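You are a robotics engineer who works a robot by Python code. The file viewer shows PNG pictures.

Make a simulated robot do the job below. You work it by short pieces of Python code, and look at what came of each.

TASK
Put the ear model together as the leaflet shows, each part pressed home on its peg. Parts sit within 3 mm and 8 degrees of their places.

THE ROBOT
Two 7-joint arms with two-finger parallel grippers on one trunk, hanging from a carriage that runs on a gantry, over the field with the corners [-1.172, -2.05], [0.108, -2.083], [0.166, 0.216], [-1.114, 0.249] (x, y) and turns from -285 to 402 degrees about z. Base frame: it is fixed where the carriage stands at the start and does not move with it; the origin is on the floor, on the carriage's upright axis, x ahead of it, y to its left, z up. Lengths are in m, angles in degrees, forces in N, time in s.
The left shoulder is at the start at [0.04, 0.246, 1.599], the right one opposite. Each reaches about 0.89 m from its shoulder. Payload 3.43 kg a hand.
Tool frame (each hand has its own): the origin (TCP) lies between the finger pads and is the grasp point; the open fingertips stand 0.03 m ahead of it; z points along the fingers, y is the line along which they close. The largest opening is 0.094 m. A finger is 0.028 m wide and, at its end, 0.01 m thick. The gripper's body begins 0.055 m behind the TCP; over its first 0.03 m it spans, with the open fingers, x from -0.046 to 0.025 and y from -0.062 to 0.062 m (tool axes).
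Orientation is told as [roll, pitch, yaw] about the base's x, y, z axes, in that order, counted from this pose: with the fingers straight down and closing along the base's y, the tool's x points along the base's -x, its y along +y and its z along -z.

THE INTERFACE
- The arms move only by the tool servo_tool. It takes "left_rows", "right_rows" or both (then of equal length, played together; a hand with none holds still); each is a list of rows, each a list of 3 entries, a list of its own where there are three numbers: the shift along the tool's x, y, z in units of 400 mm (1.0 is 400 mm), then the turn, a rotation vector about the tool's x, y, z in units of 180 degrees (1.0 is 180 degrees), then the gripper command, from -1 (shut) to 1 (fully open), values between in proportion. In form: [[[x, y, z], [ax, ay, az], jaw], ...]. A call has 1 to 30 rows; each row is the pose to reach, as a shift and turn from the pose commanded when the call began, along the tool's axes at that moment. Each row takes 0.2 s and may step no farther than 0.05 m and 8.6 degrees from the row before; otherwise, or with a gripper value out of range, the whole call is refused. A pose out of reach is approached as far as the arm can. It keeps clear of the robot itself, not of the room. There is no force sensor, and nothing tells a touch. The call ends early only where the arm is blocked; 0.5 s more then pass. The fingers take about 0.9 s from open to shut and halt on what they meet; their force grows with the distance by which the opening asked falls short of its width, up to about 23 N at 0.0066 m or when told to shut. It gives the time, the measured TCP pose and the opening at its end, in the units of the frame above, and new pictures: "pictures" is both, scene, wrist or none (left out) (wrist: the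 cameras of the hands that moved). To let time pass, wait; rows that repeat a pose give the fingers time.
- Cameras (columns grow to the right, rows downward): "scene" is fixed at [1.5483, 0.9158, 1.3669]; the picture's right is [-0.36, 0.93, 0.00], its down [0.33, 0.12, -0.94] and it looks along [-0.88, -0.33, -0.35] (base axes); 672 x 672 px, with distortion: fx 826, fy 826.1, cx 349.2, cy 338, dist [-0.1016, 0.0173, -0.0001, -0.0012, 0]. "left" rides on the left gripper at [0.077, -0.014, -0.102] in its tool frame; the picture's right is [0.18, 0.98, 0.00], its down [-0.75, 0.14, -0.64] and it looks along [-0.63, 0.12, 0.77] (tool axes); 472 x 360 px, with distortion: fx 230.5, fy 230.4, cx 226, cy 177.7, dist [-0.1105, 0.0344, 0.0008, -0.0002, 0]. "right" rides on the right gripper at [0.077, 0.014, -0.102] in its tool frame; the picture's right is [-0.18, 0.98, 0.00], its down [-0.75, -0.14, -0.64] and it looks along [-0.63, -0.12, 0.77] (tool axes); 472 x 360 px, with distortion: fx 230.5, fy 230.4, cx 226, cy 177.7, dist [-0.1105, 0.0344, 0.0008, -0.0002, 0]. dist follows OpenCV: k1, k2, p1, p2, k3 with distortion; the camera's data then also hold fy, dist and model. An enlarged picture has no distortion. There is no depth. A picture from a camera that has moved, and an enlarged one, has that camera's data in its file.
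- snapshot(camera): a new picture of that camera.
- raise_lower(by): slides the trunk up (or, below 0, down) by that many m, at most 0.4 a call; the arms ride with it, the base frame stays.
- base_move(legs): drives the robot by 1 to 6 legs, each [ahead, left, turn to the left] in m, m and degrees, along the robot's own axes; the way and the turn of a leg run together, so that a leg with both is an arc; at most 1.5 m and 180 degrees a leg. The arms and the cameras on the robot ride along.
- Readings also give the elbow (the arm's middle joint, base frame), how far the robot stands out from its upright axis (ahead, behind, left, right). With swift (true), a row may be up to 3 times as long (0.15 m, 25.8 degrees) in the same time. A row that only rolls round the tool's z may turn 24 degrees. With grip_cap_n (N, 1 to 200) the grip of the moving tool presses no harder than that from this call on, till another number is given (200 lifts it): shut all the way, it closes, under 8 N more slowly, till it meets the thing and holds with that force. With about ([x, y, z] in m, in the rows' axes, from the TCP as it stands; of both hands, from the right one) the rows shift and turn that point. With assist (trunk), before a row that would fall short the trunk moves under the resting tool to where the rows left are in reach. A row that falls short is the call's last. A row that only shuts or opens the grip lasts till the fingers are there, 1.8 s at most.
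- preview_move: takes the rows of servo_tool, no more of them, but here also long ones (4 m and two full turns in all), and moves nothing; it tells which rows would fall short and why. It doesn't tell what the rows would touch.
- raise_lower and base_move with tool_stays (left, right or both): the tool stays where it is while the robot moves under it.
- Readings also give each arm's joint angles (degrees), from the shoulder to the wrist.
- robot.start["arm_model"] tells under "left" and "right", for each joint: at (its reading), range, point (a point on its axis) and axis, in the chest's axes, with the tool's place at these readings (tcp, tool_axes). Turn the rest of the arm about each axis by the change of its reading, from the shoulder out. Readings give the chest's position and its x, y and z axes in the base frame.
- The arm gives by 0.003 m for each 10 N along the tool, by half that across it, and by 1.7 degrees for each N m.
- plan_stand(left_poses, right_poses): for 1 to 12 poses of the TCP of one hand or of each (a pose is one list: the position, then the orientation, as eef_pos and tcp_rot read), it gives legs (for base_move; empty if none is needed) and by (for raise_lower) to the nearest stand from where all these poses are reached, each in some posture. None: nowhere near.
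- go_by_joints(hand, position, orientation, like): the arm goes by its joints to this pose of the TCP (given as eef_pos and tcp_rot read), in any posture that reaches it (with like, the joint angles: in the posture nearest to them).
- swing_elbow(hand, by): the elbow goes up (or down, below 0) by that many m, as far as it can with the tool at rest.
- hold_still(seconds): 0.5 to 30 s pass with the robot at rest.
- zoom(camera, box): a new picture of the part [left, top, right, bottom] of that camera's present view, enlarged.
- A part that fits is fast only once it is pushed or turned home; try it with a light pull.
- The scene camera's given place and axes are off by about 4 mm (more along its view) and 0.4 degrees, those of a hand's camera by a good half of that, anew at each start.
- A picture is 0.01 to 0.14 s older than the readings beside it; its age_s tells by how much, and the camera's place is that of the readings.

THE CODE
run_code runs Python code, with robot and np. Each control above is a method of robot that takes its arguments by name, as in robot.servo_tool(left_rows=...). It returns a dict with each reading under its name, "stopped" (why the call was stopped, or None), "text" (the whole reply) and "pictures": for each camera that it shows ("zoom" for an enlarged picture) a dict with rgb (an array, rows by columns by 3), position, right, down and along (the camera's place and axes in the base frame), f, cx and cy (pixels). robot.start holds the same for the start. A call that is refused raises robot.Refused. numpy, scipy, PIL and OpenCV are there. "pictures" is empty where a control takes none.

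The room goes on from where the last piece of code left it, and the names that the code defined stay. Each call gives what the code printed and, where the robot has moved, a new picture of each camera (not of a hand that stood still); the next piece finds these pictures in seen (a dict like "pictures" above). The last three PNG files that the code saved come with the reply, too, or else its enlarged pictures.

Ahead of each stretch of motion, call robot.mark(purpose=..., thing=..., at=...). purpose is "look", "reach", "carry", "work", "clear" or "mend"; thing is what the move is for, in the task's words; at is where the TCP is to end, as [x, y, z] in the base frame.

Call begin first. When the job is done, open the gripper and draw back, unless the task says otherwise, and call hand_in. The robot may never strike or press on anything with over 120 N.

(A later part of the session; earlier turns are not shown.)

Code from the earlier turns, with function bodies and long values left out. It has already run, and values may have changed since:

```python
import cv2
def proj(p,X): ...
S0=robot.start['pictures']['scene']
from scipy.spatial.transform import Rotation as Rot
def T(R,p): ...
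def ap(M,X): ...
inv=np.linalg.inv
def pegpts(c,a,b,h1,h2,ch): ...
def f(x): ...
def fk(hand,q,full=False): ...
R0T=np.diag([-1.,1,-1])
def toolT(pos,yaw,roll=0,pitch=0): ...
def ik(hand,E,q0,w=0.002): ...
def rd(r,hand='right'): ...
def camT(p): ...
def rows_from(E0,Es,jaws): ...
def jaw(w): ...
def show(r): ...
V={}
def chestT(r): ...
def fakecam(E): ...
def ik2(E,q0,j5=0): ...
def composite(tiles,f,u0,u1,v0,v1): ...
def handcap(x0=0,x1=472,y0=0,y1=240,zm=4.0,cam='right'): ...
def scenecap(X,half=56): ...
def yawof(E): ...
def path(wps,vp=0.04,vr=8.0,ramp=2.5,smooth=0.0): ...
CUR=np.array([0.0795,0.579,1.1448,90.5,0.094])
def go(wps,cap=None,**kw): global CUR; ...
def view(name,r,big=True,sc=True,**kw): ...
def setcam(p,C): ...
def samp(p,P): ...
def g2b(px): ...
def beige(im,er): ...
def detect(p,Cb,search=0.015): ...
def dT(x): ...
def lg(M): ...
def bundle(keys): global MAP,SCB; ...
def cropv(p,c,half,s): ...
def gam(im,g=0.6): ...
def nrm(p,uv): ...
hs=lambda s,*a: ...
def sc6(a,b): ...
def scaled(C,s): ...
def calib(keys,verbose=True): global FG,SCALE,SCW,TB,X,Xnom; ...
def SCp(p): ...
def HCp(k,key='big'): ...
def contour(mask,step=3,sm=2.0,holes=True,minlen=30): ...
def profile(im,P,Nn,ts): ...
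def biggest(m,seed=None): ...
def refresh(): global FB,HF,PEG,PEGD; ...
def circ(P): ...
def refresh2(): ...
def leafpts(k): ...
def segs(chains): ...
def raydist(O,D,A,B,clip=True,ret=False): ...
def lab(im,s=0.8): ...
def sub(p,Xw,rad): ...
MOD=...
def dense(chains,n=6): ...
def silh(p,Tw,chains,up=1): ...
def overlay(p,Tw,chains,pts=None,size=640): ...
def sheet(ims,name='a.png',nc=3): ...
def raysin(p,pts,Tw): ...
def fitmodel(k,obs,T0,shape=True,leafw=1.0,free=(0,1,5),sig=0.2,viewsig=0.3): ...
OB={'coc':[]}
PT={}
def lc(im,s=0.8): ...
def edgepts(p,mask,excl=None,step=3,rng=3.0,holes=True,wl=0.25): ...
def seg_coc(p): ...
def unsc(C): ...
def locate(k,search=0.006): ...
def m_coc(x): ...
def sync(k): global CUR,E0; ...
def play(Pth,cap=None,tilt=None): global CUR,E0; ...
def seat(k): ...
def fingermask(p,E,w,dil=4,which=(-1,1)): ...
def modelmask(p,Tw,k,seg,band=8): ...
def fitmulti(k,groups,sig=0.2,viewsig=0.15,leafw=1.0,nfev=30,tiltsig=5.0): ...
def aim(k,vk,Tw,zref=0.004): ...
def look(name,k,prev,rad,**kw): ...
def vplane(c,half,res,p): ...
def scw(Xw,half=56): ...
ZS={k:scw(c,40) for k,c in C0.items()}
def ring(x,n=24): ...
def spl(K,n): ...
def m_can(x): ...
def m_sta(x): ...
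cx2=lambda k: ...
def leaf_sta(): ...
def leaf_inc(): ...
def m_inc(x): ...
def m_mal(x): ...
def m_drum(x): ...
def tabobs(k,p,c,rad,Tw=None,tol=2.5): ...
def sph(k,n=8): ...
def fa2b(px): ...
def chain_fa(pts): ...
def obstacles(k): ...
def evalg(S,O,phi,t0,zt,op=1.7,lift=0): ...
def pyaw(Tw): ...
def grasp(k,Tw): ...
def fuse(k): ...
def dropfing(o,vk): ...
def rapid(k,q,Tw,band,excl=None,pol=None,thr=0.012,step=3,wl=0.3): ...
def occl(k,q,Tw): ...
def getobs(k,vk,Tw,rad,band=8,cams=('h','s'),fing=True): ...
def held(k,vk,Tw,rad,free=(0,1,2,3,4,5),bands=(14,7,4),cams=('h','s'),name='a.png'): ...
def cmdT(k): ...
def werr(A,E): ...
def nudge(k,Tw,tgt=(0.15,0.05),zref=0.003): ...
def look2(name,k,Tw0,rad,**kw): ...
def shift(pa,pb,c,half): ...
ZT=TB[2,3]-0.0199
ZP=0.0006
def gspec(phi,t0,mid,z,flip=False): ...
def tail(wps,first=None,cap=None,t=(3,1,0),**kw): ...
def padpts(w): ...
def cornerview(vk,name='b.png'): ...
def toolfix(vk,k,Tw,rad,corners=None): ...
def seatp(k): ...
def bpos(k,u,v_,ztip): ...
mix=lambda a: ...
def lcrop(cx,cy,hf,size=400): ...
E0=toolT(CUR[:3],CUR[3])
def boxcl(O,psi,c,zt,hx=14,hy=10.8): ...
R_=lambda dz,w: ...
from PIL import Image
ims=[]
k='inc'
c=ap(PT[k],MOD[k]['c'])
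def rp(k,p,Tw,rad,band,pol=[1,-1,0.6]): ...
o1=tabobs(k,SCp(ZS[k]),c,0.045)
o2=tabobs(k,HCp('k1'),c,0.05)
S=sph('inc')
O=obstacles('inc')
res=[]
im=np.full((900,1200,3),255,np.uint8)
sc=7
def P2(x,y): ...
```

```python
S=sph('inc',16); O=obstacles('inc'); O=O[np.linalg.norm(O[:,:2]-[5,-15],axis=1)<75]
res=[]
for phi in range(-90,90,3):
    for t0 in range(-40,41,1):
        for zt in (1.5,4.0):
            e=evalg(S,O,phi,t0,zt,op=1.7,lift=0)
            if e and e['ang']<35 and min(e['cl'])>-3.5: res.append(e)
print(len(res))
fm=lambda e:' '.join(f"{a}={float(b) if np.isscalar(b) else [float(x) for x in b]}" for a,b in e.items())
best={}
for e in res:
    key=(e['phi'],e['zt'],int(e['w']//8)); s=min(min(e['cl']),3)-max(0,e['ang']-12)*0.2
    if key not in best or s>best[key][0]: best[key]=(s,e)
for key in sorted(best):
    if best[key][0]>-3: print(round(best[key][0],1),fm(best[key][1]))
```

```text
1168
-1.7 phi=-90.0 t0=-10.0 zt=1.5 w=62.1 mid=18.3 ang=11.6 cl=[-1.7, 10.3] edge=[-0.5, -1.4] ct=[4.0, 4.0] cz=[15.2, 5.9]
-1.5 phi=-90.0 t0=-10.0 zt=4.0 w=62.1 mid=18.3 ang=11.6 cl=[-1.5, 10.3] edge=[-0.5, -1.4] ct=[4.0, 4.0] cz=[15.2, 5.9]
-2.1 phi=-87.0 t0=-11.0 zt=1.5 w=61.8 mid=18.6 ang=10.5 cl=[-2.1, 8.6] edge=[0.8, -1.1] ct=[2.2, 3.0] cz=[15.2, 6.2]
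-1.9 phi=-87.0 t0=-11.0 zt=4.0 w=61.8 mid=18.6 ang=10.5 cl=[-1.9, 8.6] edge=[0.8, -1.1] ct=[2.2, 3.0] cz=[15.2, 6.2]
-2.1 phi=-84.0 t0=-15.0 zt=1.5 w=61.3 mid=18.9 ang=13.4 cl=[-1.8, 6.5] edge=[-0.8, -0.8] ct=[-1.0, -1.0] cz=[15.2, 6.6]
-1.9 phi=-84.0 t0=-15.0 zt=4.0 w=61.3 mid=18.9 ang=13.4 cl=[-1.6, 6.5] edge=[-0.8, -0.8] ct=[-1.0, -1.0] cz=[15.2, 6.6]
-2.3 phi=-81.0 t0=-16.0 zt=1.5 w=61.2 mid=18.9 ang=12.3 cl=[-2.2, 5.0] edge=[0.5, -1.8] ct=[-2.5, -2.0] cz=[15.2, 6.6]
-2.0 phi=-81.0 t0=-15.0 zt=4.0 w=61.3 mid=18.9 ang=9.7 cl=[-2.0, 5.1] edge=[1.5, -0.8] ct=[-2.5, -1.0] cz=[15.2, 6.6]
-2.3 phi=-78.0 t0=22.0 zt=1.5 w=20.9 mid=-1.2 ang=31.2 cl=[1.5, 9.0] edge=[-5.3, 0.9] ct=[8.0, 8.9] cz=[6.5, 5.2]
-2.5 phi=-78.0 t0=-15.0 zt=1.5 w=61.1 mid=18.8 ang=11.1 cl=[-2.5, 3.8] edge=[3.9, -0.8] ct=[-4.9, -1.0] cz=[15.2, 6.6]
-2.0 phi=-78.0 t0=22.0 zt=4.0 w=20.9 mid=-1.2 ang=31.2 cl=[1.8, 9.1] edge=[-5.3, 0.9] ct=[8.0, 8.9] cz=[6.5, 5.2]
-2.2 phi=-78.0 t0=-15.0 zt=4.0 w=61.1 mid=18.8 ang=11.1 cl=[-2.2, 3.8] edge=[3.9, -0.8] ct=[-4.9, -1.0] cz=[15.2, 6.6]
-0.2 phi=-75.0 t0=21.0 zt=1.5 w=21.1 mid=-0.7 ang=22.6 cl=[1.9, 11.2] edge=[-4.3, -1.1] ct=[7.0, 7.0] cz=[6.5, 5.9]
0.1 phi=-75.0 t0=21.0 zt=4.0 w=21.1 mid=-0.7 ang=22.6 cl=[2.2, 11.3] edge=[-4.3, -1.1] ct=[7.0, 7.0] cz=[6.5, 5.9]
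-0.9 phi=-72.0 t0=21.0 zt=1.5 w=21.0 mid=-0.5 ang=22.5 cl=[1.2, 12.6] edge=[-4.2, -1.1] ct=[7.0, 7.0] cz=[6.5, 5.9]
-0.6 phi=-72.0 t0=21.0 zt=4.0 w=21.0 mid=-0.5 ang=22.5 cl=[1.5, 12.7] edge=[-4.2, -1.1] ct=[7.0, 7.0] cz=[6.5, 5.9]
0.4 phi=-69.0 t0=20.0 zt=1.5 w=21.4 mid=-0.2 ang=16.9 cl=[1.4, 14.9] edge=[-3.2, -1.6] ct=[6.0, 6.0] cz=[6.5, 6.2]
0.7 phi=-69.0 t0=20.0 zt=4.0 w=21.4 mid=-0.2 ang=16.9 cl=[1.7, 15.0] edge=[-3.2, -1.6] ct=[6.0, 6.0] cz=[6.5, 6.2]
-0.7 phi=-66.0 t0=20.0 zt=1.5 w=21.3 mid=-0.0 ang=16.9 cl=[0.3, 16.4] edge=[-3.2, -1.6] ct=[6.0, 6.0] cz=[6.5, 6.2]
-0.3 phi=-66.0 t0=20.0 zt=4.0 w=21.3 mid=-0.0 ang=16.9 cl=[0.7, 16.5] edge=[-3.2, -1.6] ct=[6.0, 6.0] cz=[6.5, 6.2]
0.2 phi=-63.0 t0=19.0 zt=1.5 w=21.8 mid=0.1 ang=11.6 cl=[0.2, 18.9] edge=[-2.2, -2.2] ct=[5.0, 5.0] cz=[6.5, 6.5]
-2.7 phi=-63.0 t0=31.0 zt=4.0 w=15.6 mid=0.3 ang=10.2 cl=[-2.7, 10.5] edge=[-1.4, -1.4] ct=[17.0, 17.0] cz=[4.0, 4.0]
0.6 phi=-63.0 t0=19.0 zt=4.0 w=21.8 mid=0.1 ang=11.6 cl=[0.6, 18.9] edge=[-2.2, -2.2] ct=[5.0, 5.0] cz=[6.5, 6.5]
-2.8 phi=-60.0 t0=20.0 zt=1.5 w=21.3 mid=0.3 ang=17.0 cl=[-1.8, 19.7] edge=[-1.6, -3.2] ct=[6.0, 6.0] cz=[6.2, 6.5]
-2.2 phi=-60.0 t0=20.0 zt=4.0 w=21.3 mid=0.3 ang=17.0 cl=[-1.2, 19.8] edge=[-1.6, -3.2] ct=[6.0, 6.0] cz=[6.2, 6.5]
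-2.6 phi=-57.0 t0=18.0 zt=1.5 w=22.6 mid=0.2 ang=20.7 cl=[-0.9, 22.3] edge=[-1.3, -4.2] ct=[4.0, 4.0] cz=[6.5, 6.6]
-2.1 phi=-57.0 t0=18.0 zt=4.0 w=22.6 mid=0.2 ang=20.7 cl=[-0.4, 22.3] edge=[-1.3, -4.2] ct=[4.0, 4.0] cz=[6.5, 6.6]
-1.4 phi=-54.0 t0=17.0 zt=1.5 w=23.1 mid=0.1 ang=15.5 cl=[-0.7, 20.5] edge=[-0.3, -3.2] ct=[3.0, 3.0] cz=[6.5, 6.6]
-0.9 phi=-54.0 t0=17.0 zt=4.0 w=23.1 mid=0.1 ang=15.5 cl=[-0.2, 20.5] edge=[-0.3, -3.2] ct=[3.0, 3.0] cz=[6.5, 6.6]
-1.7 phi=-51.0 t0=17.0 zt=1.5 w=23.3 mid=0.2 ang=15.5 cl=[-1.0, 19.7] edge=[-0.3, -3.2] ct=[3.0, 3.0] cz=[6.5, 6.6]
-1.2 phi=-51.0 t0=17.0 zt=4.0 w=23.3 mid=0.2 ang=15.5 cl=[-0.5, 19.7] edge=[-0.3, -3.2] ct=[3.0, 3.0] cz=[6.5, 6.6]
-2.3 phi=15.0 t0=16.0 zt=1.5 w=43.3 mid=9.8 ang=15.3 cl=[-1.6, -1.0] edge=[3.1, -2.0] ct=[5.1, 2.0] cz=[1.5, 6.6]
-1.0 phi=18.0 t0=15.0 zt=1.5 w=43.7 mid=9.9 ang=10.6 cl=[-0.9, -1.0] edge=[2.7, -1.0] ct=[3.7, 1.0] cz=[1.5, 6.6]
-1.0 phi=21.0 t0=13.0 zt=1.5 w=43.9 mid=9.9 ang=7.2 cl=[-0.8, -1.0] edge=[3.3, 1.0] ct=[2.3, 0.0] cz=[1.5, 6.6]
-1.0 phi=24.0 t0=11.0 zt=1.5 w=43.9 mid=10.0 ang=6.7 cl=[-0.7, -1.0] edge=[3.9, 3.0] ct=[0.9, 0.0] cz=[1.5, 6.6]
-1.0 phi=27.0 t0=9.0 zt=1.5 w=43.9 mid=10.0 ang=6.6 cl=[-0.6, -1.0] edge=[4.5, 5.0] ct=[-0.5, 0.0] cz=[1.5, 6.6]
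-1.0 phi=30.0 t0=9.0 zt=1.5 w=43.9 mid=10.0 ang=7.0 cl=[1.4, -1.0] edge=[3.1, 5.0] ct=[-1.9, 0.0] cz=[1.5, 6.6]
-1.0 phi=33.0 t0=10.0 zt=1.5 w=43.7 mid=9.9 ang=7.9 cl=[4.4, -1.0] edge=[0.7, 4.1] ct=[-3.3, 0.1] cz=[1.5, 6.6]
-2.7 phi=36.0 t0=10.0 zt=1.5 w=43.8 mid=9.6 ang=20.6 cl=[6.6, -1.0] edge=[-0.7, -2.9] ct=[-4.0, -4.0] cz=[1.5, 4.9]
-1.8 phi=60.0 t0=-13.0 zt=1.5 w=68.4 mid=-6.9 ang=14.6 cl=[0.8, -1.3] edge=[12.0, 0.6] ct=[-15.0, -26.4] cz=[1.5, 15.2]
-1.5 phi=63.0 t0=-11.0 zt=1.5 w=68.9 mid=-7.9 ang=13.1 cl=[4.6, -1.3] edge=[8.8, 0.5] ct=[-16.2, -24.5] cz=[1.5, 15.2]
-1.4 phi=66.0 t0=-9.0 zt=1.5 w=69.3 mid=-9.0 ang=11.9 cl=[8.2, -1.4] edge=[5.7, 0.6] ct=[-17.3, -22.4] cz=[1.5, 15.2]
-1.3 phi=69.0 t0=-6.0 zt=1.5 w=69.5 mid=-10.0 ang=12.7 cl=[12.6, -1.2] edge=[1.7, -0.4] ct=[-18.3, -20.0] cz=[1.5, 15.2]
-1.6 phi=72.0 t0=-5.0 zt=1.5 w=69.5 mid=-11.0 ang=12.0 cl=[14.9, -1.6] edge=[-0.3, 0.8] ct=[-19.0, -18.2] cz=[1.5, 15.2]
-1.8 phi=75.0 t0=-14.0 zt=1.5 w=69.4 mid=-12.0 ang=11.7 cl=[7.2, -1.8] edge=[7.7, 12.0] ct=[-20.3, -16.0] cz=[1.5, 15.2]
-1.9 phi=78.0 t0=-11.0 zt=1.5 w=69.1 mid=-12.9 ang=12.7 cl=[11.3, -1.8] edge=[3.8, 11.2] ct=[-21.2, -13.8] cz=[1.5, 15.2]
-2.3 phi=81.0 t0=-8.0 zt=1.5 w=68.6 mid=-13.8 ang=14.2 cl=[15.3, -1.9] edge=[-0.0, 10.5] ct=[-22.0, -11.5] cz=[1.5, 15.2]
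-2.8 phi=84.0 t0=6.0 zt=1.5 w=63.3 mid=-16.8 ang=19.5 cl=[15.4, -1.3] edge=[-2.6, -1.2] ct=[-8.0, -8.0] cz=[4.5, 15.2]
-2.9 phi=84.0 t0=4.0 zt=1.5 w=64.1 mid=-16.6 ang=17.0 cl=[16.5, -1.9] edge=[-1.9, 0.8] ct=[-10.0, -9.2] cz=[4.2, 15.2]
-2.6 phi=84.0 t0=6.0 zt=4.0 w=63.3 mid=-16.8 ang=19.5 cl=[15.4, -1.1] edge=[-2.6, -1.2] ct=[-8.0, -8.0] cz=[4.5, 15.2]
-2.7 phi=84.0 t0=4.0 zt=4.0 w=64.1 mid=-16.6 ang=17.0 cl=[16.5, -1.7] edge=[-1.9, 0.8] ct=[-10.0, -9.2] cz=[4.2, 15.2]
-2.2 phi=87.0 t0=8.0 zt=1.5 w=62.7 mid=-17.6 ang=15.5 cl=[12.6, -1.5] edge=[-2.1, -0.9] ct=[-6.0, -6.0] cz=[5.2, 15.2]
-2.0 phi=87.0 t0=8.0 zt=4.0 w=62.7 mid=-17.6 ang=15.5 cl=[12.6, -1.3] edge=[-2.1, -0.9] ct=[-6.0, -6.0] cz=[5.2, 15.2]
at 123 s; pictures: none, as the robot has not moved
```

```python
for phi in (-6,0,4,8,12,18):
    for t0 in (-30,-28,-26,-24,-23,-22,-21,-20):
        e=evalg(S,O,phi,t0,1.8,op=1.5,lift=0); e2=evalg(S,O,phi,t0,1.8,op=1.5,lift=3.5); e3=evalg(S,O,phi,t0,4,op=1.5,lift=3.5)
        print(fm(e),'| lift',e2['cl'],e3['cl'],e3['ang'])
Ss=sph('sta')+np.r_[PEG['sta']-PEG['inc'],0,0]; print(Ss[(Ss[:,0]<26)&(Ss[:,1]>-47)][::3].round(1))
```

```text
phi=-6.0 t0=-30.0 zt=1.8 w=18.3 mid=4.5 ang=76.6 cl=[-5.3, 9.1] edge=[-0.2, -2.4] ct=[-44.0, -16.0] cz=[15.2, 3.9] | lift [-2.9  9.1] [-0.7  9.2] 76.8
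phi=-6.0 t0=-28.0 zt=1.8 w=18.6 mid=3.9 ang=77.1 cl=[-4.6, 7.1] edge=[-1.1, -2.7] ct=[-42.0, -14.0] cz=[14.4, 4.3] | lift [-2.1  7.1] [-0.3  7.3] 77.1
phi=-6.0 t0=-26.0 zt=1.8 w=18.9 mid=3.3 ang=79.0 cl=[-4.6, 5.2] edge=[-1.0, -3.2] ct=[-40.0, -12.0] cz=[12.8, 4.7] | lift [-1.9  5.2] [0.3 5.4] 79.0
phi=-6.0 t0=-24.0 zt=1.8 w=19.2 mid=2.6 ang=78.7 cl=[-4.6, 3.4] edge=[-1.2, -3.4] ct=[-38.0, -10.0] cz=[11.4, 5.1] | lift [-1.9  3.4] [0.3 3.7] 78.7
phi=-6.0 t0=-23.0 zt=1.8 w=19.8 mid=2.0 ang=103.7 cl=[-4.6, 2.2] edge=[-1.1, -8.9] ct=[-37.0, -9.0] cz=[10.5, 6.6] | lift [-1.9  2.2] [0.3 2.5] 103.7
phi=-6.0 t0=-22.0 zt=1.8 w=20.6 mid=1.4 ang=95.8 cl=[-4.6, 1.0] edge=[-1.2, -7.9] ct=[-36.0, -8.0] cz=[9.8, 6.6] | lift [-1.9  1. ] [0.3 1.5] 95.8
phi=-6.0 t0=-21.0 zt=1.8 w=21.2 mid=0.8 ang=88.9 cl=[-3.9, 0.2] edge=[-1.1, -6.9] ct=[-35.0, -7.0] cz=[9.0, 6.6] | lift [-1.9  0.2] [0.3 0.9] 88.9
phi=-6.0 t0=-20.0 zt=1.8 w=21.6 mid=0.4 ang=82.6 cl=[-3.0, -0.5] edge=[-1.2, -5.9] ct=[-34.0, -6.0] cz=[8.3, 6.6] | lift [-1.5 -0.5] [0.5 0.6] 82.6
phi=0.0 t0=-30.0 zt=1.8 w=15.1 mid=1.3 ang=75.5 cl=[-4.6, 6.6] edge=[-0.5, -1.6] ct=[-44.0, -16.0] cz=[14.9, 3.8] | lift [-2.3  6.9] [-0.3  7.5] 75.9
phi=0.0 t0=-28.0 zt=1.8 w=15.3 mid=0.9 ang=74.8 cl=[-4.6, 7.5] edge=[-0.6, -1.7] ct=[-42.0, -14.0] cz=[13.5, 4.2] | lift [-1.9  7.8] [0.3 8.4] 74.8
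phi=0.0 t0=-26.0 zt=1.8 w=15.7 mid=0.6 ang=14.2 cl=[-4.6, 6.8] edge=[-1.1, -2.0] ct=[-12.0, -12.0] cz=[4.4, 4.5] | lift [-1.9  6.8] [0.3 7. ] 14.2
phi=0.0 t0=-24.0 zt=1.8 w=16.6 mid=0.5 ang=15.9 cl=[-4.6, 4.9] edge=[-1.6, -2.3] ct=[-10.0, -10.0] cz=[4.8, 5.0] | lift [-1.9  4.9] [0.3 5.1] 15.9
phi=0.0 t0=-23.0 zt=1.8 w=17.1 mid=0.5 ang=17.1 cl=[-4.4, 4.0] edge=[-1.6, -2.6] ct=[-9.0, -9.0] cz=[5.0, 5.2] | lift [-1.9  4. ] [0.3 4.2] 17.1
phi=0.0 t0=-22.0 zt=1.8 w=18.1 mid=0.1 ang=42.5 cl=[-3.9, 2.7] edge=[-1.6, -8.0] ct=[-8.0, -8.0] cz=[5.2, 6.6] | lift [-1.8  2.7] [0.3 3. ] 42.5
phi=0.0 t0=-21.0 zt=1.8 w=19.8 mid=0.2 ang=47.0 cl=[-3.5, 1.4] edge=[-8.1, -7.0] ct=[-7.0, -7.0] cz=[6.5, 6.6] | lift [-1.7  1.4] [0.4 1.8] 47.0
phi=0.0 t0=-20.0 zt=1.8 w=21.7 mid=0.5 ang=47.0 cl=[-3.0, 0.3] edge=[-7.8, -6.0] ct=[-6.0, -6.0] cz=[6.2, 6.6] | lift [-1.5  0.3] [0.5 1. ] 47.0
phi=4.0 t0=-30.0 zt=1.8 w=14.1 mid=-0.2 ang=10.4 cl=[-4.6, 4.5] edge=[-1.3, -1.0] ct=[-16.0, -16.0] cz=[3.8, 3.8] | lift [-1.9  4.8] [0.1 5.6] 10.5
phi=4.0 t0=-28.0 zt=1.8 w=14.9 mid=-0.2 ang=12.6 cl=[-4.6, 5.4] edge=[-1.7, -1.4] ct=[-14.0, -14.0] cz=[4.2, 4.1] | lift [-1.9  5.7] [0.3 6.4] 12.6
phi=4.0 t0=-26.0 zt=1.8 w=15.7 mid=-0.1 ang=14.1 cl=[-4.6, 6.6] edge=[-2.0, -1.4] ct=[-12.0, -12.0] cz=[4.5, 4.5] | lift [-1.9  6.9] [0.3 7.5] 14.1
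phi=4.0 t0=-24.0 zt=1.8 w=16.5 mid=-0.0 ang=14.1 cl=[-4.6, 6.1] edge=[-2.1, -1.8] ct=[-10.0, -10.0] cz=[4.9, 4.9] | lift [-1.9  6.1] [0.3 6.3] 14.1
phi=4.0 t0=-23.0 zt=1.8 w=17.0 mid=-0.0 ang=15.4 cl=[-4.2, 5.2] edge=[-2.3, -1.8] ct=[-9.0, -9.0] cz=[5.1, 5.0] | lift [-1.9  5.2] [0.3 5.4] 15.4
phi=4.0 t0=-22.0 zt=1.8 w=18.1 mid=0.1 ang=53.7 cl=[-3.5, 4.1] edge=[-9.0, -8.0] ct=[-8.0, -8.0] cz=[6.5, 6.6] | lift [-1.7  4.1] [0.4 4.4] 53.7
phi=4.0 t0=-21.0 zt=1.8 w=20.3 mid=0.4 ang=53.0 cl=[-3.0, 2.9] edge=[-8.6, -7.0] ct=[-7.0, -7.0] cz=[6.2, 6.6] | lift [-1.5  2.9] [0.5 3.1] 53.0
phi=4.0 t0=-20.0 zt=1.8 w=22.3 mid=0.8 ang=52.3 cl=[-2.3, 1.7] edge=[-8.2, -6.0] ct=[-6.0, -6.0] cz=[5.9, 6.6] | lift [-1.1  1.7] [0.8 2.1] 52.3
phi=8.0 t0=-30.0 zt=1.8 w=14.2 mid=-1.3 ang=15.6 cl=[-4.6, 2.4] edge=[-2.0, -0.4] ct=[-16.0, -16.0] cz=[3.9, 3.7] | lift [-1.9  2.8] [0.3 3.8] 15.6
phi=8.0 t0=-28.0 zt=1.8 w=14.9 mid=-1.0 ang=17.2 cl=[-4.6, 3.3] edge=[-2.3, -0.8] ct=[-14.0, -14.0] cz=[4.3, 4.0] | lift [-1.9  3.7] [0.3 4.6] 17.2
phi=8.0 t0=-26.0 zt=1.8 w=15.7 mid=-0.8 ang=16.3 cl=[-4.6, 4.6] edge=[-2.3, -0.8] ct=[-12.0, -12.0] cz=[4.6, 4.4] | lift [-1.9  4.9] [0.3 5.7] 16.3
phi=8.0 t0=-24.0 zt=1.8 w=16.6 mid=-0.6 ang=19.2 cl=[-4.4, 6.1] edge=[-2.9, -1.3] ct=[-10.0, -10.0] cz=[5.0, 4.8] | lift [-1.9  6.4] [0.3 7.1] 19.2
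phi=8.0 t0=-23.0 zt=1.8 w=17.1 mid=-0.5 ang=18.7 cl=[-3.5, 6.5] edge=[-2.9, -1.4] ct=[-9.0, -9.0] cz=[5.2, 5.0] | lift [-1.7  6.5] [0.4 6.7] 18.7
phi=8.0 t0=-22.0 zt=1.8 w=18.8 mid=0.2 ang=59.9 cl=[-2.7, 5.6] edge=[-9.3, -1.4] ct=[-8.0, -8.0] cz=[6.2, 5.1] | lift [-1.3  5.6] [0.6 5.7] 59.9
phi=8.0 t0=-21.0 zt=1.8 w=20.9 mid=0.7 ang=58.2 cl=[-1.8, 4.4] edge=[-8.8, -7.0] ct=[-7.0, -7.0] cz=[5.9, 6.6] | lift [-0.8  4.4] [1.  4.6] 58.2
phi=8.0 t0=-20.0 zt=1.8 w=23.1 mid=1.2 ang=56.5 cl=[-0.8, 3.2] edge=[-8.3, -6.0] ct=[-6.0, -6.0] cz=[5.5, 6.6] | lift [0.  3.2] [1.5 3.5] 56.5
phi=12.0 t0=-30.0 zt=1.8 w=14.4 mid=-2.4 ang=64.6 cl=[-4.6, 0.5] edge=[-2.4, 13.3] ct=[-16.0, -30.7] cz=[3.9, 5.3] | lift [-1.9  1. ] [0.3 2.2] 64.6
phi=12.0 t0=-28.0 zt=1.8 w=15.1 mid=-2.0 ang=69.8 cl=[-4.6, 1.4] edge=[-2.9, 11.3] ct=[-14.0, -30.7] cz=[4.4, 5.3] | lift [-1.9  1.9] [0.3 2.9] 69.8
phi=12.0 t0=-26.0 zt=1.8 w=15.9 mid=-1.6 ang=72.0 cl=[-4.6, 2.8] edge=[-3.2, 9.3] ct=[-12.0, -30.7] cz=[4.7, 5.3] | lift [-1.9  3.2] [0.3 4.1] 72.0
phi=12.0 t0=-24.0 zt=1.8 w=16.8 mid=-1.2 ang=73.7 cl=[-3.2, 4.3] edge=[-3.4, 7.3] ct=[-10.0, -30.7] cz=[5.1, 5.3] | lift [-1.6  4.7] [0.4 5.4] 73.7
phi=12.0 t0=-23.0 zt=1.8 w=18.0 mid=-0.6 ang=59.7 cl=[-2.2, 5.2] edge=[-9.6, -0.7] ct=[-9.0, -9.0] cz=[6.5, 4.8] | lift [-1.1  5.5] [0.8 6.2] 59.7
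phi=12.0 t0=-22.0 zt=1.8 w=19.8 mid=0.2 ang=65.2 cl=[-1.2, 6.1] edge=[-9.4, -0.7] ct=[-8.0, -8.0] cz=[5.9, 5.0] | lift [-0.3  6.4] [1.3 7.1] 65.2
phi=12.0 t0=-21.0 zt=1.8 w=21.8 mid=1.1 ang=62.0 cl=[-0.2, 6.0] edge=[-8.8, -0.7] ct=[-7.0, -7.0] cz=[5.5, 5.2] | lift [0.5 6. ] [1.9 6.2] 62.0
phi=12.0 t0=-20.0 zt=1.8 w=24.2 mid=1.7 ang=58.9 cl=[0.6, 4.9] edge=[-8.1, -6.0] ct=[-6.0, -6.0] cz=[5.2, 6.6] | lift [0.9 4.9] [1.4 5.1] 58.9
phi=18.0 t0=-30.0 zt=1.8 w=17.3 mid=-5.3 ang=86.4 cl=[-4.6, -0.1] edge=[-3.5, -0.2] ct=[-16.0, -44.0] cz=[4.1, 15.2] | lift [-2.   0.5] [0.2 1.7] 86.4
phi=18.0 t0=-28.0 zt=1.8 w=18.2 mid=-4.7 ang=85.1 cl=[-4.6, 0.6] edge=[-3.7, -0.3] ct=[-14.0, -42.0] cz=[4.5, 13.9] | lift [-2.   1.1] [0.2 2.3] 85.1
phi=18.0 t0=-26.0 zt=1.8 w=19.1 mid=-4.1 ang=84.7 cl=[-3.6, 1.8] edge=[-4.1, -0.4] ct=[-12.0, -40.0] cz=[4.9, 12.5] | lift [-1.7  2.3] [0.4 3.2] 84.7
phi=18.0 t0=-24.0 zt=1.8 w=20.4 mid=-3.3 ang=121.4 cl=[-1.6, 3.3] edge=[-10.3, -0.3] ct=[-10.0, -38.0] cz=[6.5, 10.9] | lift [-0.6  3.7] [1.1 4.5] 121.4
phi=18.0 t0=-23.0 zt=1.8 w=22.7 mid=-2.0 ang=121.6 cl=[-0.6, 4.1] edge=[-9.7, -0.4] ct=[-9.0, -37.0] cz=[5.9, 10.2] | lift [0.2 4.5] [1.7 5.3] 121.6
phi=18.0 t0=-22.0 zt=1.8 w=25.1 mid=-0.8 ang=112.8 cl=[0.0, 5.0] edge=[-9.0, -0.5] ct=[-8.0, -36.0] cz=[5.5, 9.5] | lift [0.1 5.3] [0.6 6. ] 112.8
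phi=18.0 t0=-21.0 zt=1.8 w=27.4 mid=0.5 ang=113.1 cl=[-0.5, 5.8] edge=[-8.4, -0.5] ct=[-7.0, -35.0] cz=[4.9, 8.8] | lift [-0.4  6.1] [0.1 6.8] 113.1
phi=18.0 t0=-20.0 zt=1.8 w=29.7 mid=1.7 ang=114.6 cl=[-0.2, 6.7] edge=[-7.9, -0.4] ct=[-6.0, -34.0] cz=[4.2, 7.9] | lift [-0.1  7. ] [0.4 7.3] 114.6
[[ 25.5 -34.8   2.7   4.6]
 [ 16.5 -42.3   2.6   4.6]
 [ 25.  -35.    2.7   4.6]
 [ 16.1 -43.    2.6   4.6]
 [ 24.6 -35.2   2.7   4.6]
 [ 15.8 -43.8   2.6   4.6]
 [ 24.2 -35.4   2.7   4.6]
 [ 15.4 -44.6   2.6   4.6]
 [ 23.7 -35.6   2.7   4.6]
 [ 15.  -45.4   2.6   4.6]
 [  5.8 -45.9   2.7   5.5]
 [ 17.3 -41.2   2.6   4.6]
 [  8.3 -45.9   2.7   5. ]
 [ 22.9 -36.    2.7   4.6]
 [ 14.3 -46.9   2.5   4.6]
 [  5.8 -45.9   2.7   5.5]
 [ 19.4 -38.5   2.6   4.6]
 [  5.8 -45.9   2.7   4.8]]
at 123 s; pictures: none, as the robot has not moved
```

```python
def gpose(S,psi,roll,x0,zedge,side=-1):
    Rm=toolT(np.zeros(3),psi,roll)[:3,:3]; L=S[:,:3]@Rm; hi=(L[:,1]+S[:,3]).max(); lo=(L[:,1]-S[:,3]).min(); ye=lo if side<0 else hi
    zt=(zedge-Rm[2,0]*x0-Rm[2,1]*ye)/Rm[2,2]
    return T(Rm,Rm@[x0,(hi+lo)/2,zt-30]/1000),hi-lo
def fcl(E,w,O):
    L=ap(inv(E),O[:,:3]/1000)*1000; out=[]
    for s in (-1,1):
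        y=s*L[:,1]; d=np.sqrt(np.maximum(abs(L[:,0])-14,0)**2+np.maximum(np.maximum(w/2-y,y-w/2-10.8),0)**2+np.maximum(L[:,2]-30,0)**2)-O[:,3]; j=d.argmin(); out.append((round(d[j],1),L[j].round(1).tolist()))
    return out
S=sph('inc',16); O=obstacles('inc')
Eg,wg=gpose(S,191.5,5.5,-2.0,3.8)
print(Eg[:3,3]*1000,wg,'contacts',fcl(Eg,wg,S),'obst',fcl(Eg,wg+8,O),fcl(Eg,wg,O))
low=lambda E,w:ap(E,np.array([[a,b*(w/2+c),30] for a in(-14,14) for b in(-1,1) for c in(0,10.8)])/1000)[:,2]*1000
print(low(Eg,wg).round(1),low(Eg,wg+12).round(1))
Ew=PT['inc']@Eg; print(Ew[:3,3],pyaw(PT['inc'])+191.5)
p=S0
for u in [(350,310),(410,262),(285,303),(128,484),(268,375)]:
    try: print(u,ray2plane(p,u,ZT))
    except Exception as e:
        d=p['along']+p['right']*(u[0]-p['cx'])/p['f']+p['down']*(u[1]-p['cy'])/p['f']; print(u,(p['position']+d*(ZT-p['position'][2])/d[2]).round(3))
```

```text
[  1.2422 -16.1375  36.6449] 62.24595313900173 contacts [(np.float64(0.3), [14.0, -22.1, 30.1]), (np.float64(0.0), [-2.5, 26.7, 24.1])] obst [(np.float64(11.2), [-21.2, -25.4, 31.4]), (np.float64(2.9), [9.2, 34.2, 37.5])] [(np.float64(8.3), [-21.2, -25.4, 31.4]), (np.float64(1.8), [7.2, 28.5, 36.8])]
[ 3.8  2.8  9.8 10.8  3.8  2.8  9.8 10.8] [ 3.2  2.2 10.3 11.4  3.2  2.2 10.3 11.4]
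[0.1634 0.3912 0.8369] 199.83406059308678
(350, 310) [-0.025  0.32   0.8  ]
(410, 262) [-0.443  0.328  0.8  ]
(285, 303) [-0.019  0.169  0.8  ]
(128, 484) [0.756 0.301 0.8  ]
(268, 375) [0.358 0.312 0.8  ]
at 123 s; pictures: none, as the robot has not moved
```

```python
PSI,ROLL=192.5,5.5
S=sph('inc',16); Eg,wg=gpose(S[S[:,0]<13],PSI,ROLL,-2.0,3.8); print(Eg[:3,3]*1000,wg,fcl(Eg,wg,S),fcl(Eg,wg,O))
def pose7(E,w,near=None):
    r=Rot.from_matrix(E[:3,:3]@R0T).as_euler('xyz',degrees=True); y=r[2]+360*np.round(((CUR[3] if near is None else near)-r[2])/360)
    return np.r_[E[:3,3],y,w,r[0],r[1]]
g=pose7(PT['inc']@Eg,0.076,200); print(g)
CUR=np.r_[CUR[:5],0,0]; c0=CUR.copy()
up=lambda p,dz:p+np.r_[0,0,dz,np.zeros(len(p)-3)]
W=[up(c0,0.012),np.r_[c0[0]-0.004,c0[1],0.893,87,0.0,0,0],np.r_[c0[0]-0.05,c0[1],0.918,98,0.01,0.3,0],np.r_[0.42,0.425,0.925,150,0.06,3,0],
   np.r_[g[0]+0.045,g[1]+0.003,0.897,g[3]-7,0.076,5.3,0],np.r_[g[0]+0.003,g[1],g[2]+0.032,g[3],0.076,5.5,0],up(g,0.014)]
P_=np.vstack([path([CUR]+W,vp=0.04,vr=7.8,ramp=2.5),up(g,0.010),up(g,0.008)])
print(len(P_)); print(P_.round(3))
Es=[toolT(p[:3],p[3],*p[5:7]) for p in P_]
pv=robot.preview_move(right_rows=rows_from(E0,Es,[jaw(p[4]) for p in P_])); print(pv['text'][:600])
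```

```text
[  1.5629 -16.2902  36.6197] 61.71997134922468 [(np.float64(0.0), [1.8, -19.0, 28.4]), (np.float64(-0.0), [-3.3, 26.5, 24.1])] [(np.float64(7.7), [-21.0, -26.0, 31.3]), (np.float64(1.7), [6.3, 28.4, 36.8])]
[  0.1637   0.3911   0.8369 200.8341   0.076    5.5      0.    ]
21
[[  0.682   0.437   0.871  85.      0.      0.      0.   ]
 [  0.678   0.437   0.894  87.215   0.      0.      0.   ]
 [  0.648   0.437   0.914  94.518   0.006   0.182   0.   ]
 [  0.615   0.437   0.919 102.227   0.014   0.454   0.   ]
 [  0.584   0.436   0.921 109.936   0.022   0.789   0.   ]
 [  0.553   0.435   0.923 117.645   0.031   1.179   0.   ]
 [  0.523   0.433   0.924 125.354   0.039   1.605   0.   ]
 [  0.492   0.431   0.924 133.063   0.047   2.05    0.   ]
 [  0.46    0.428   0.925 140.772   0.054   2.494   0.   ]
 [  0.427   0.426   0.925 148.481   0.059   2.92    0.   ]
 [  0.392   0.422   0.924 156.19    0.063   3.335   0.   ]
 [  0.357   0.417   0.922 163.899   0.067   3.771   0.   ]
 [  0.321   0.411   0.918 171.608   0.07    4.211   0.   ]
 [  0.284   0.405   0.913 179.316   0.073   4.636   0.   ]
 [  0.246   0.398   0.906 186.924   0.075   5.019   0.   ]
 [  0.208   0.394   0.897 194.05    0.076   5.307   0.   ]
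 [  0.175   0.391   0.879 199.871   0.076   5.475   0.   ]
 [  0.164   0.391   0.859 200.834   0.076   5.5     0.   ]
 [  0.164   0.391   0.851 200.834   0.076   5.5     0.   ]
 [  0.164   0.391   0.847 200.834   0.076   5.5     0.   ]
 [  0.164   0.391   0.845 200.834   0.076   5.5     0.   ]]
every row is in reach
at 123 s; pictures: scene
```

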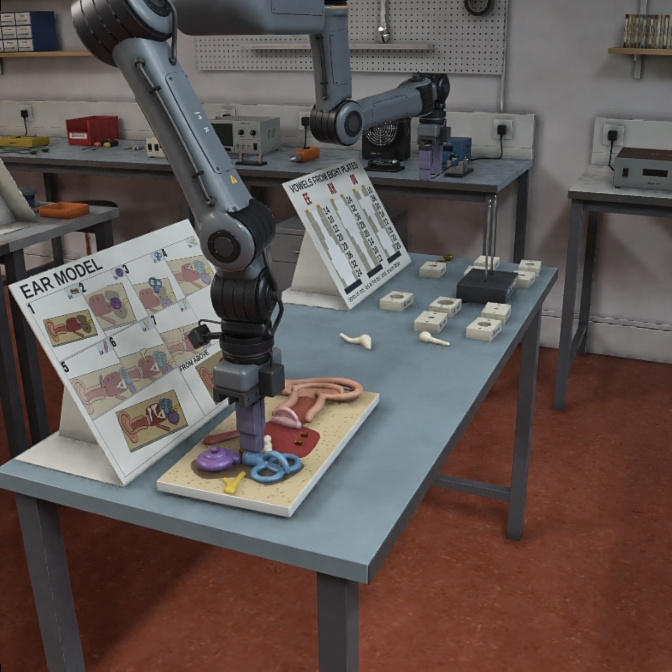

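```python
robot.mark(purpose='reach',thing='incus',at=[float(a) for a in g[:3]])
r=play(P_)
v=view('i1',r); v['det']=None
k='inc'
im=toolfix('i1',k,PT[k],0.05); cv_=cornerview('i1')
Image.fromarray(cv_).save('b.png')
q=sub(SCp(v['sc']),ap(PT[k],MOD[k]['c']),0.055)
sheet([im,overlay(q,PT[k],MOD[k]['f'](MOD[k]['x']),None,798)])
print(v['cuv'],pose7(v['Et'],0))
```

```text
{'stopped': None, 'time': 127.9, 'right_eef_pos': [0.163, 0.3883, 0.8417], 'right_tcp_rot': [5.7, 0.2, -158.9], 'right_gripper_width': 0.0759, 'right_joint angles': [37.8, 7.8, -107.3, 74.9, -55.1, -39.5, 42.3], 'right_elbow': [0.4132, 0.4376, 1.2457], 'chest position': [0.1528, 0.1931, 1.5197]}
["right joints allow a turn about the tool's z of: [290.0, -240.0]"]
tool fix [-0.44  0.92  0.09  0.   -0.   -0.  ] tool [0.1632 0.3887 0.8427] vs cmd [-0.54 -2.45 -2.15] sd [0.17 0.11 0.3 ]
[[486.7251 388.3749]
 [484.1461 358.3533]
 [243.4344 366.9082]
 [244.7857 337.1825]] [  0.1632   0.3887   0.8427 201.1473   0.       5.6323   0.1559]
at 128 s; pictures: scene, right, b.png, a.png
```

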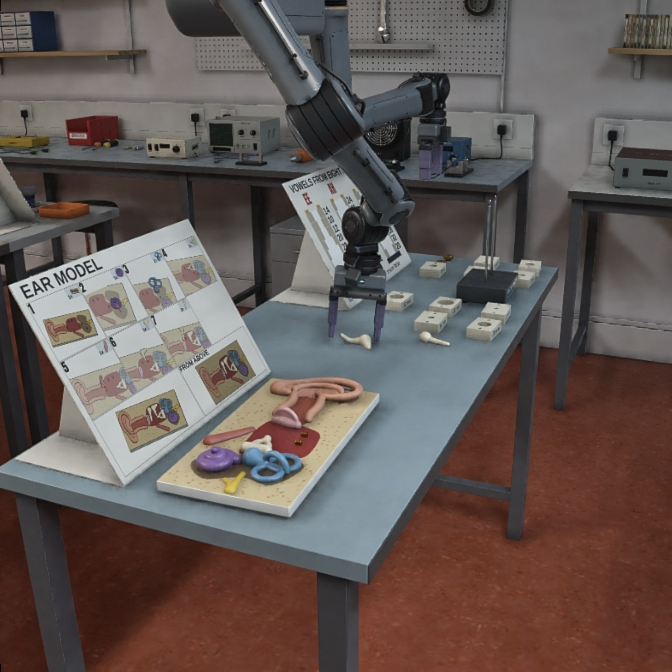

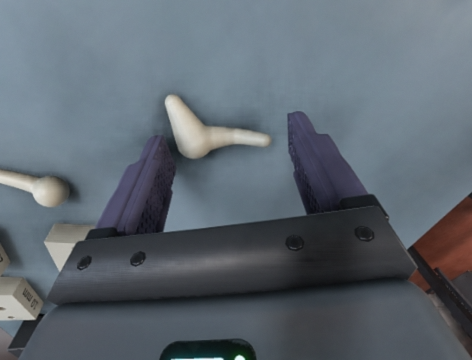

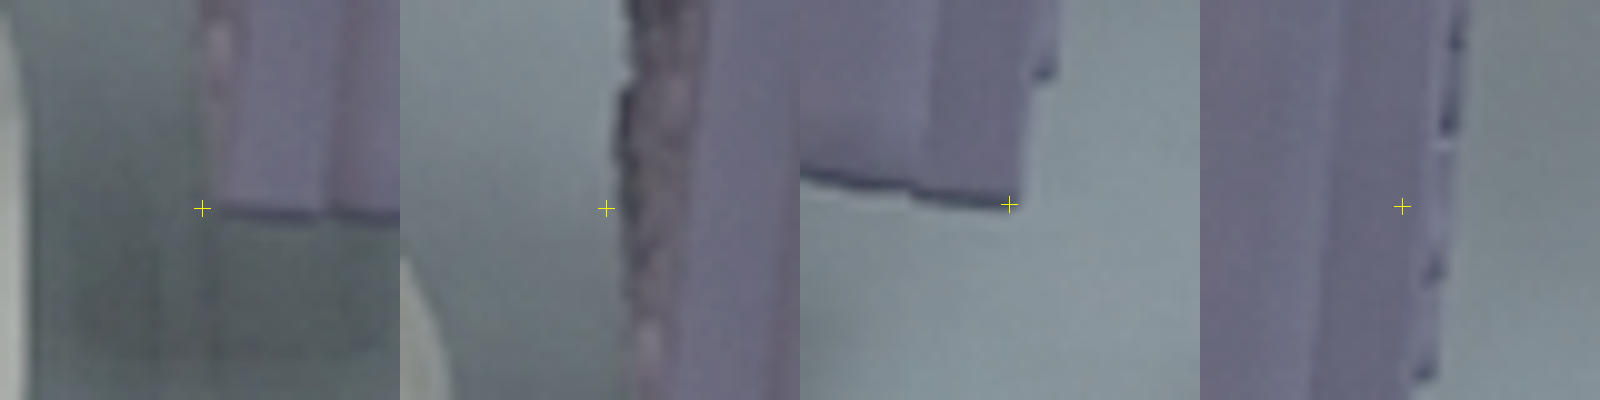

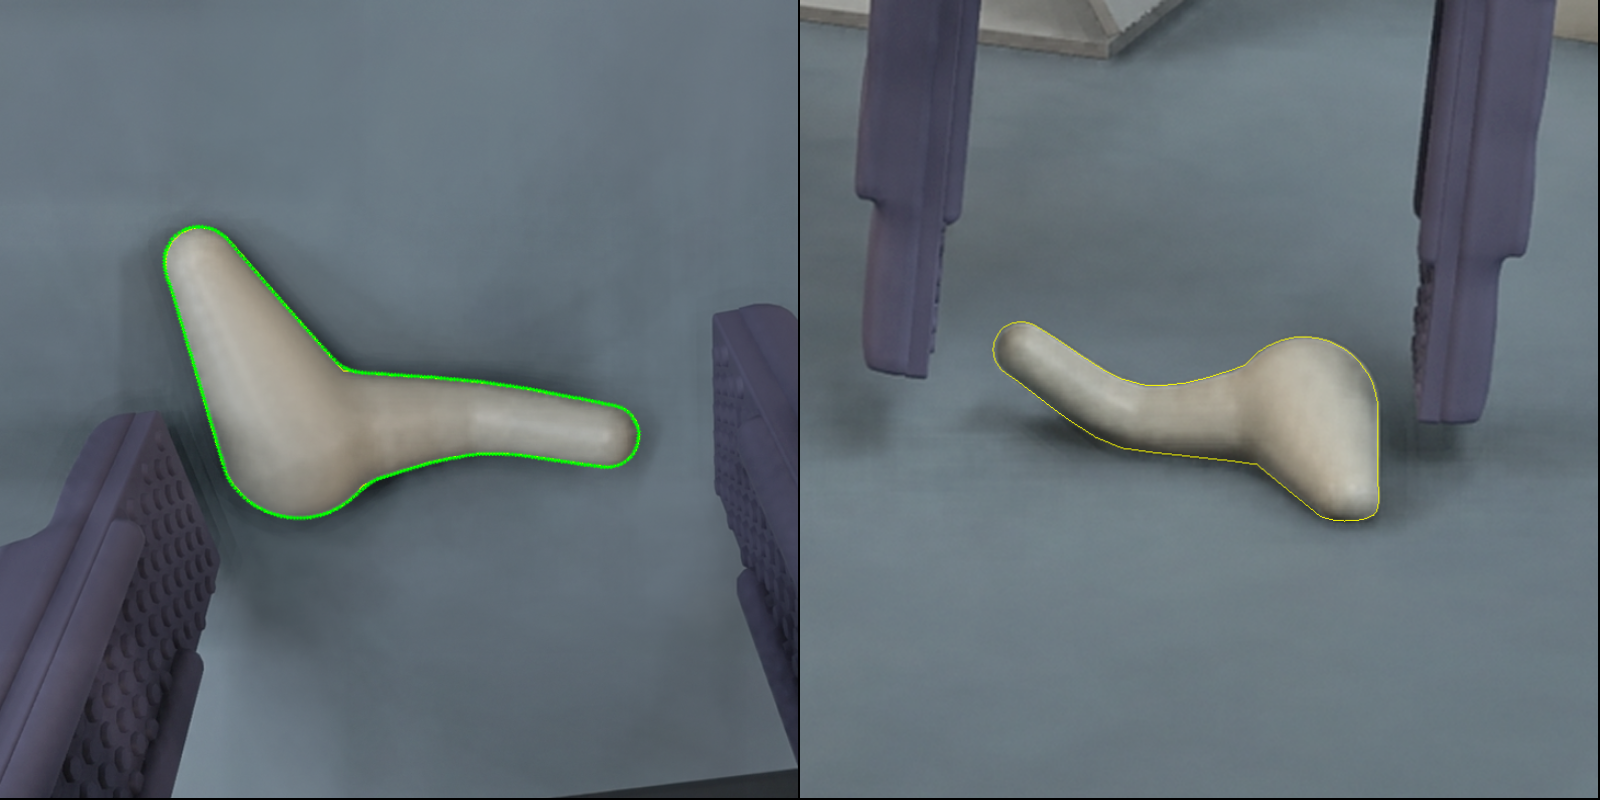

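```python
v=V['i1']; cu=v['cuv']
toolfix('i1',k,PT[k],0.05,corners={0:cu[0]+[1.2,1.4],2:cu[2]+[1.3,0.5]})
c=ap(PT[k],MOD[k]['c'])
o3=dropfing(tabobs(k,HCp('i1'),c,0.045,PT[k],1.5),'i1'); o4=tabobs(k,SCp(v['sc']),c,0.04,PT[k],1.0)
PT[k]=fitmulti(k,[([o1,o2,o3,o4],PT[k],(0,1,5))],nfev=30,viewsig=0.15)[0]; OB[k]=[o1,o2,o3,o4]
print(MOD[k]['x'].round(2).reshape(-1,4))
toolfix('i1',k,PT[k],0.05,corners={0:cu[0]+[1.2,1.4],2:cu[2]+[1.3,0.5]})
S=sph('inc',16); Eg,wg=gpose(S[S[:,0]<13],PSI,ROLL,-2.0,3.6); print(Eg[:3,3]*1000,wg,fcl(Eg,wg,S),fcl(Eg,wg,O))
g=pose7(PT['inc']@Eg,0.070,200); sync('i1'); print(g,CUR,(g-CUR)[:3]*1000)
robot.mark(purpose='reach',thing='incus',at=[float(a) for a in g[:3]])
mid=(CUR+g)/2; mid[5:]=g[5:]
r=play(np.array([np.r_[mid[:2],g[2]+0.0042,g[3],0.073,g[5:]],np.r_[g[:2],g[2]+0.002,g[3],0.070,g[5:]],up(g,0.0009),up(g,0.0004)]))
v=view('i2',r); v['det']=None
im=toolfix('i2',k,PT[k],0.05); Image.fromarray(cornerview('i2')).save('b.png')
q=sub(SCp(v['sc']),ap(PT[k],MOD[k]['c']),0.055)
sheet([im,overlay(q,PT[k],MOD[k]['f'](MOD[k]['x']),None,798)])
Ep=inv(PT[k])@v['Et']; print('tool in part',Ep[:3,3]*1000,'low',low(Ep,v['w']*1000).round(1),fcl(Ep,v['w']*1000,S))
```

```text
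tool fix [-0.53  0.84  0.3  -0.01 -0.01 -0.  ] tool [0.1631 0.3887 0.8425] vs cmd [-0.65 -2.43 -2.36] sd [0.14 0.1  0.23]
inc cost 112.4 line 0.75 med [0.058, 0.062, 0.056, 0.067, 0.059]
   [0.1598 0.4071 0.8002] [0.  0.  8.3] [-0.17 -0.   -0.21  0.02 -0.02 -0.01 -0.16  0.  ]
[[ -0.17  -0.02   6.59  11.78]
 [  3.97   1.84   6.13  10.7 ]
 [ 24.25  11.8    1.59   5.03]
 [  0.32  -5.49   5.21   9.35]
 [  0.72 -12.6    4.06   7.52]
 [  1.39 -25.3    3.47   5.63]
 [  2.73 -35.28   7.95   4.82]
 [  4.47 -44.85  15.1    4.39]]
tool fix [-0.56  0.74  0.42 -0.01 -0.01  0.  ] tool [0.163  0.3888 0.8424] vs cmd [-0.7  -2.36 -2.49] sd [0.14 0.1  0.23]
[  1.5528 -16.2449  36.4112] 61.54189199517783 [(np.float64(-0.0), [1.8, -19.0, 28.1]), (np.float64(0.0), [-3.3, 26.4, 23.9])] [(np.float64(7.6), [-21.0, -25.9, 31.1]), (np.float64(1.5), [6.3, 28.4, 36.6])]
[  0.1637   0.3912   0.8366 200.8036   0.07     5.5      0.    ] [  0.163    0.3888   0.8424 201.1417   0.076    5.5      0.    ] [ 0.7082  2.4746 -5.721 ]
{'stopped': None, 'time': 129.1, 'right_eef_pos': [0.1648, 0.3903, 0.8367], 'right_tcp_rot': [5.8, 0.2, -159.4], 'right_gripper_width': 0.0704, 'right_joint angles': [37.5, 7.7, -107.4, 73.8, -54.1, -39.1, 41.6], 'right_elbow': [0.4135, 0.4355, 1.2447], 'chest position': [0.1528, 0.1931, 1.5197]}
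["right joints allow a turn about the tool's z of: [280.0, -240.0]"]
tool fix [-0.71  0.42  0.3  -0.   -0.    0.  ] tool [0.1646 0.3905 0.8374] vs cmd [ 0.85 -0.75  0.37] sd [0.18 0.11 0.3 ]
tool in part [  2.2816 -17.1108  37.1787] low [ 3.8  2.7 10.8 11.8  3.9  2.8 10.8 11.9] [(np.float64(3.3), [1.1, -20.2, 28.7]), (np.float64(5.6), [-3.8, 25.3, 24.7])]
at 129 s; pictures: scene, right, b.png, a.png
```

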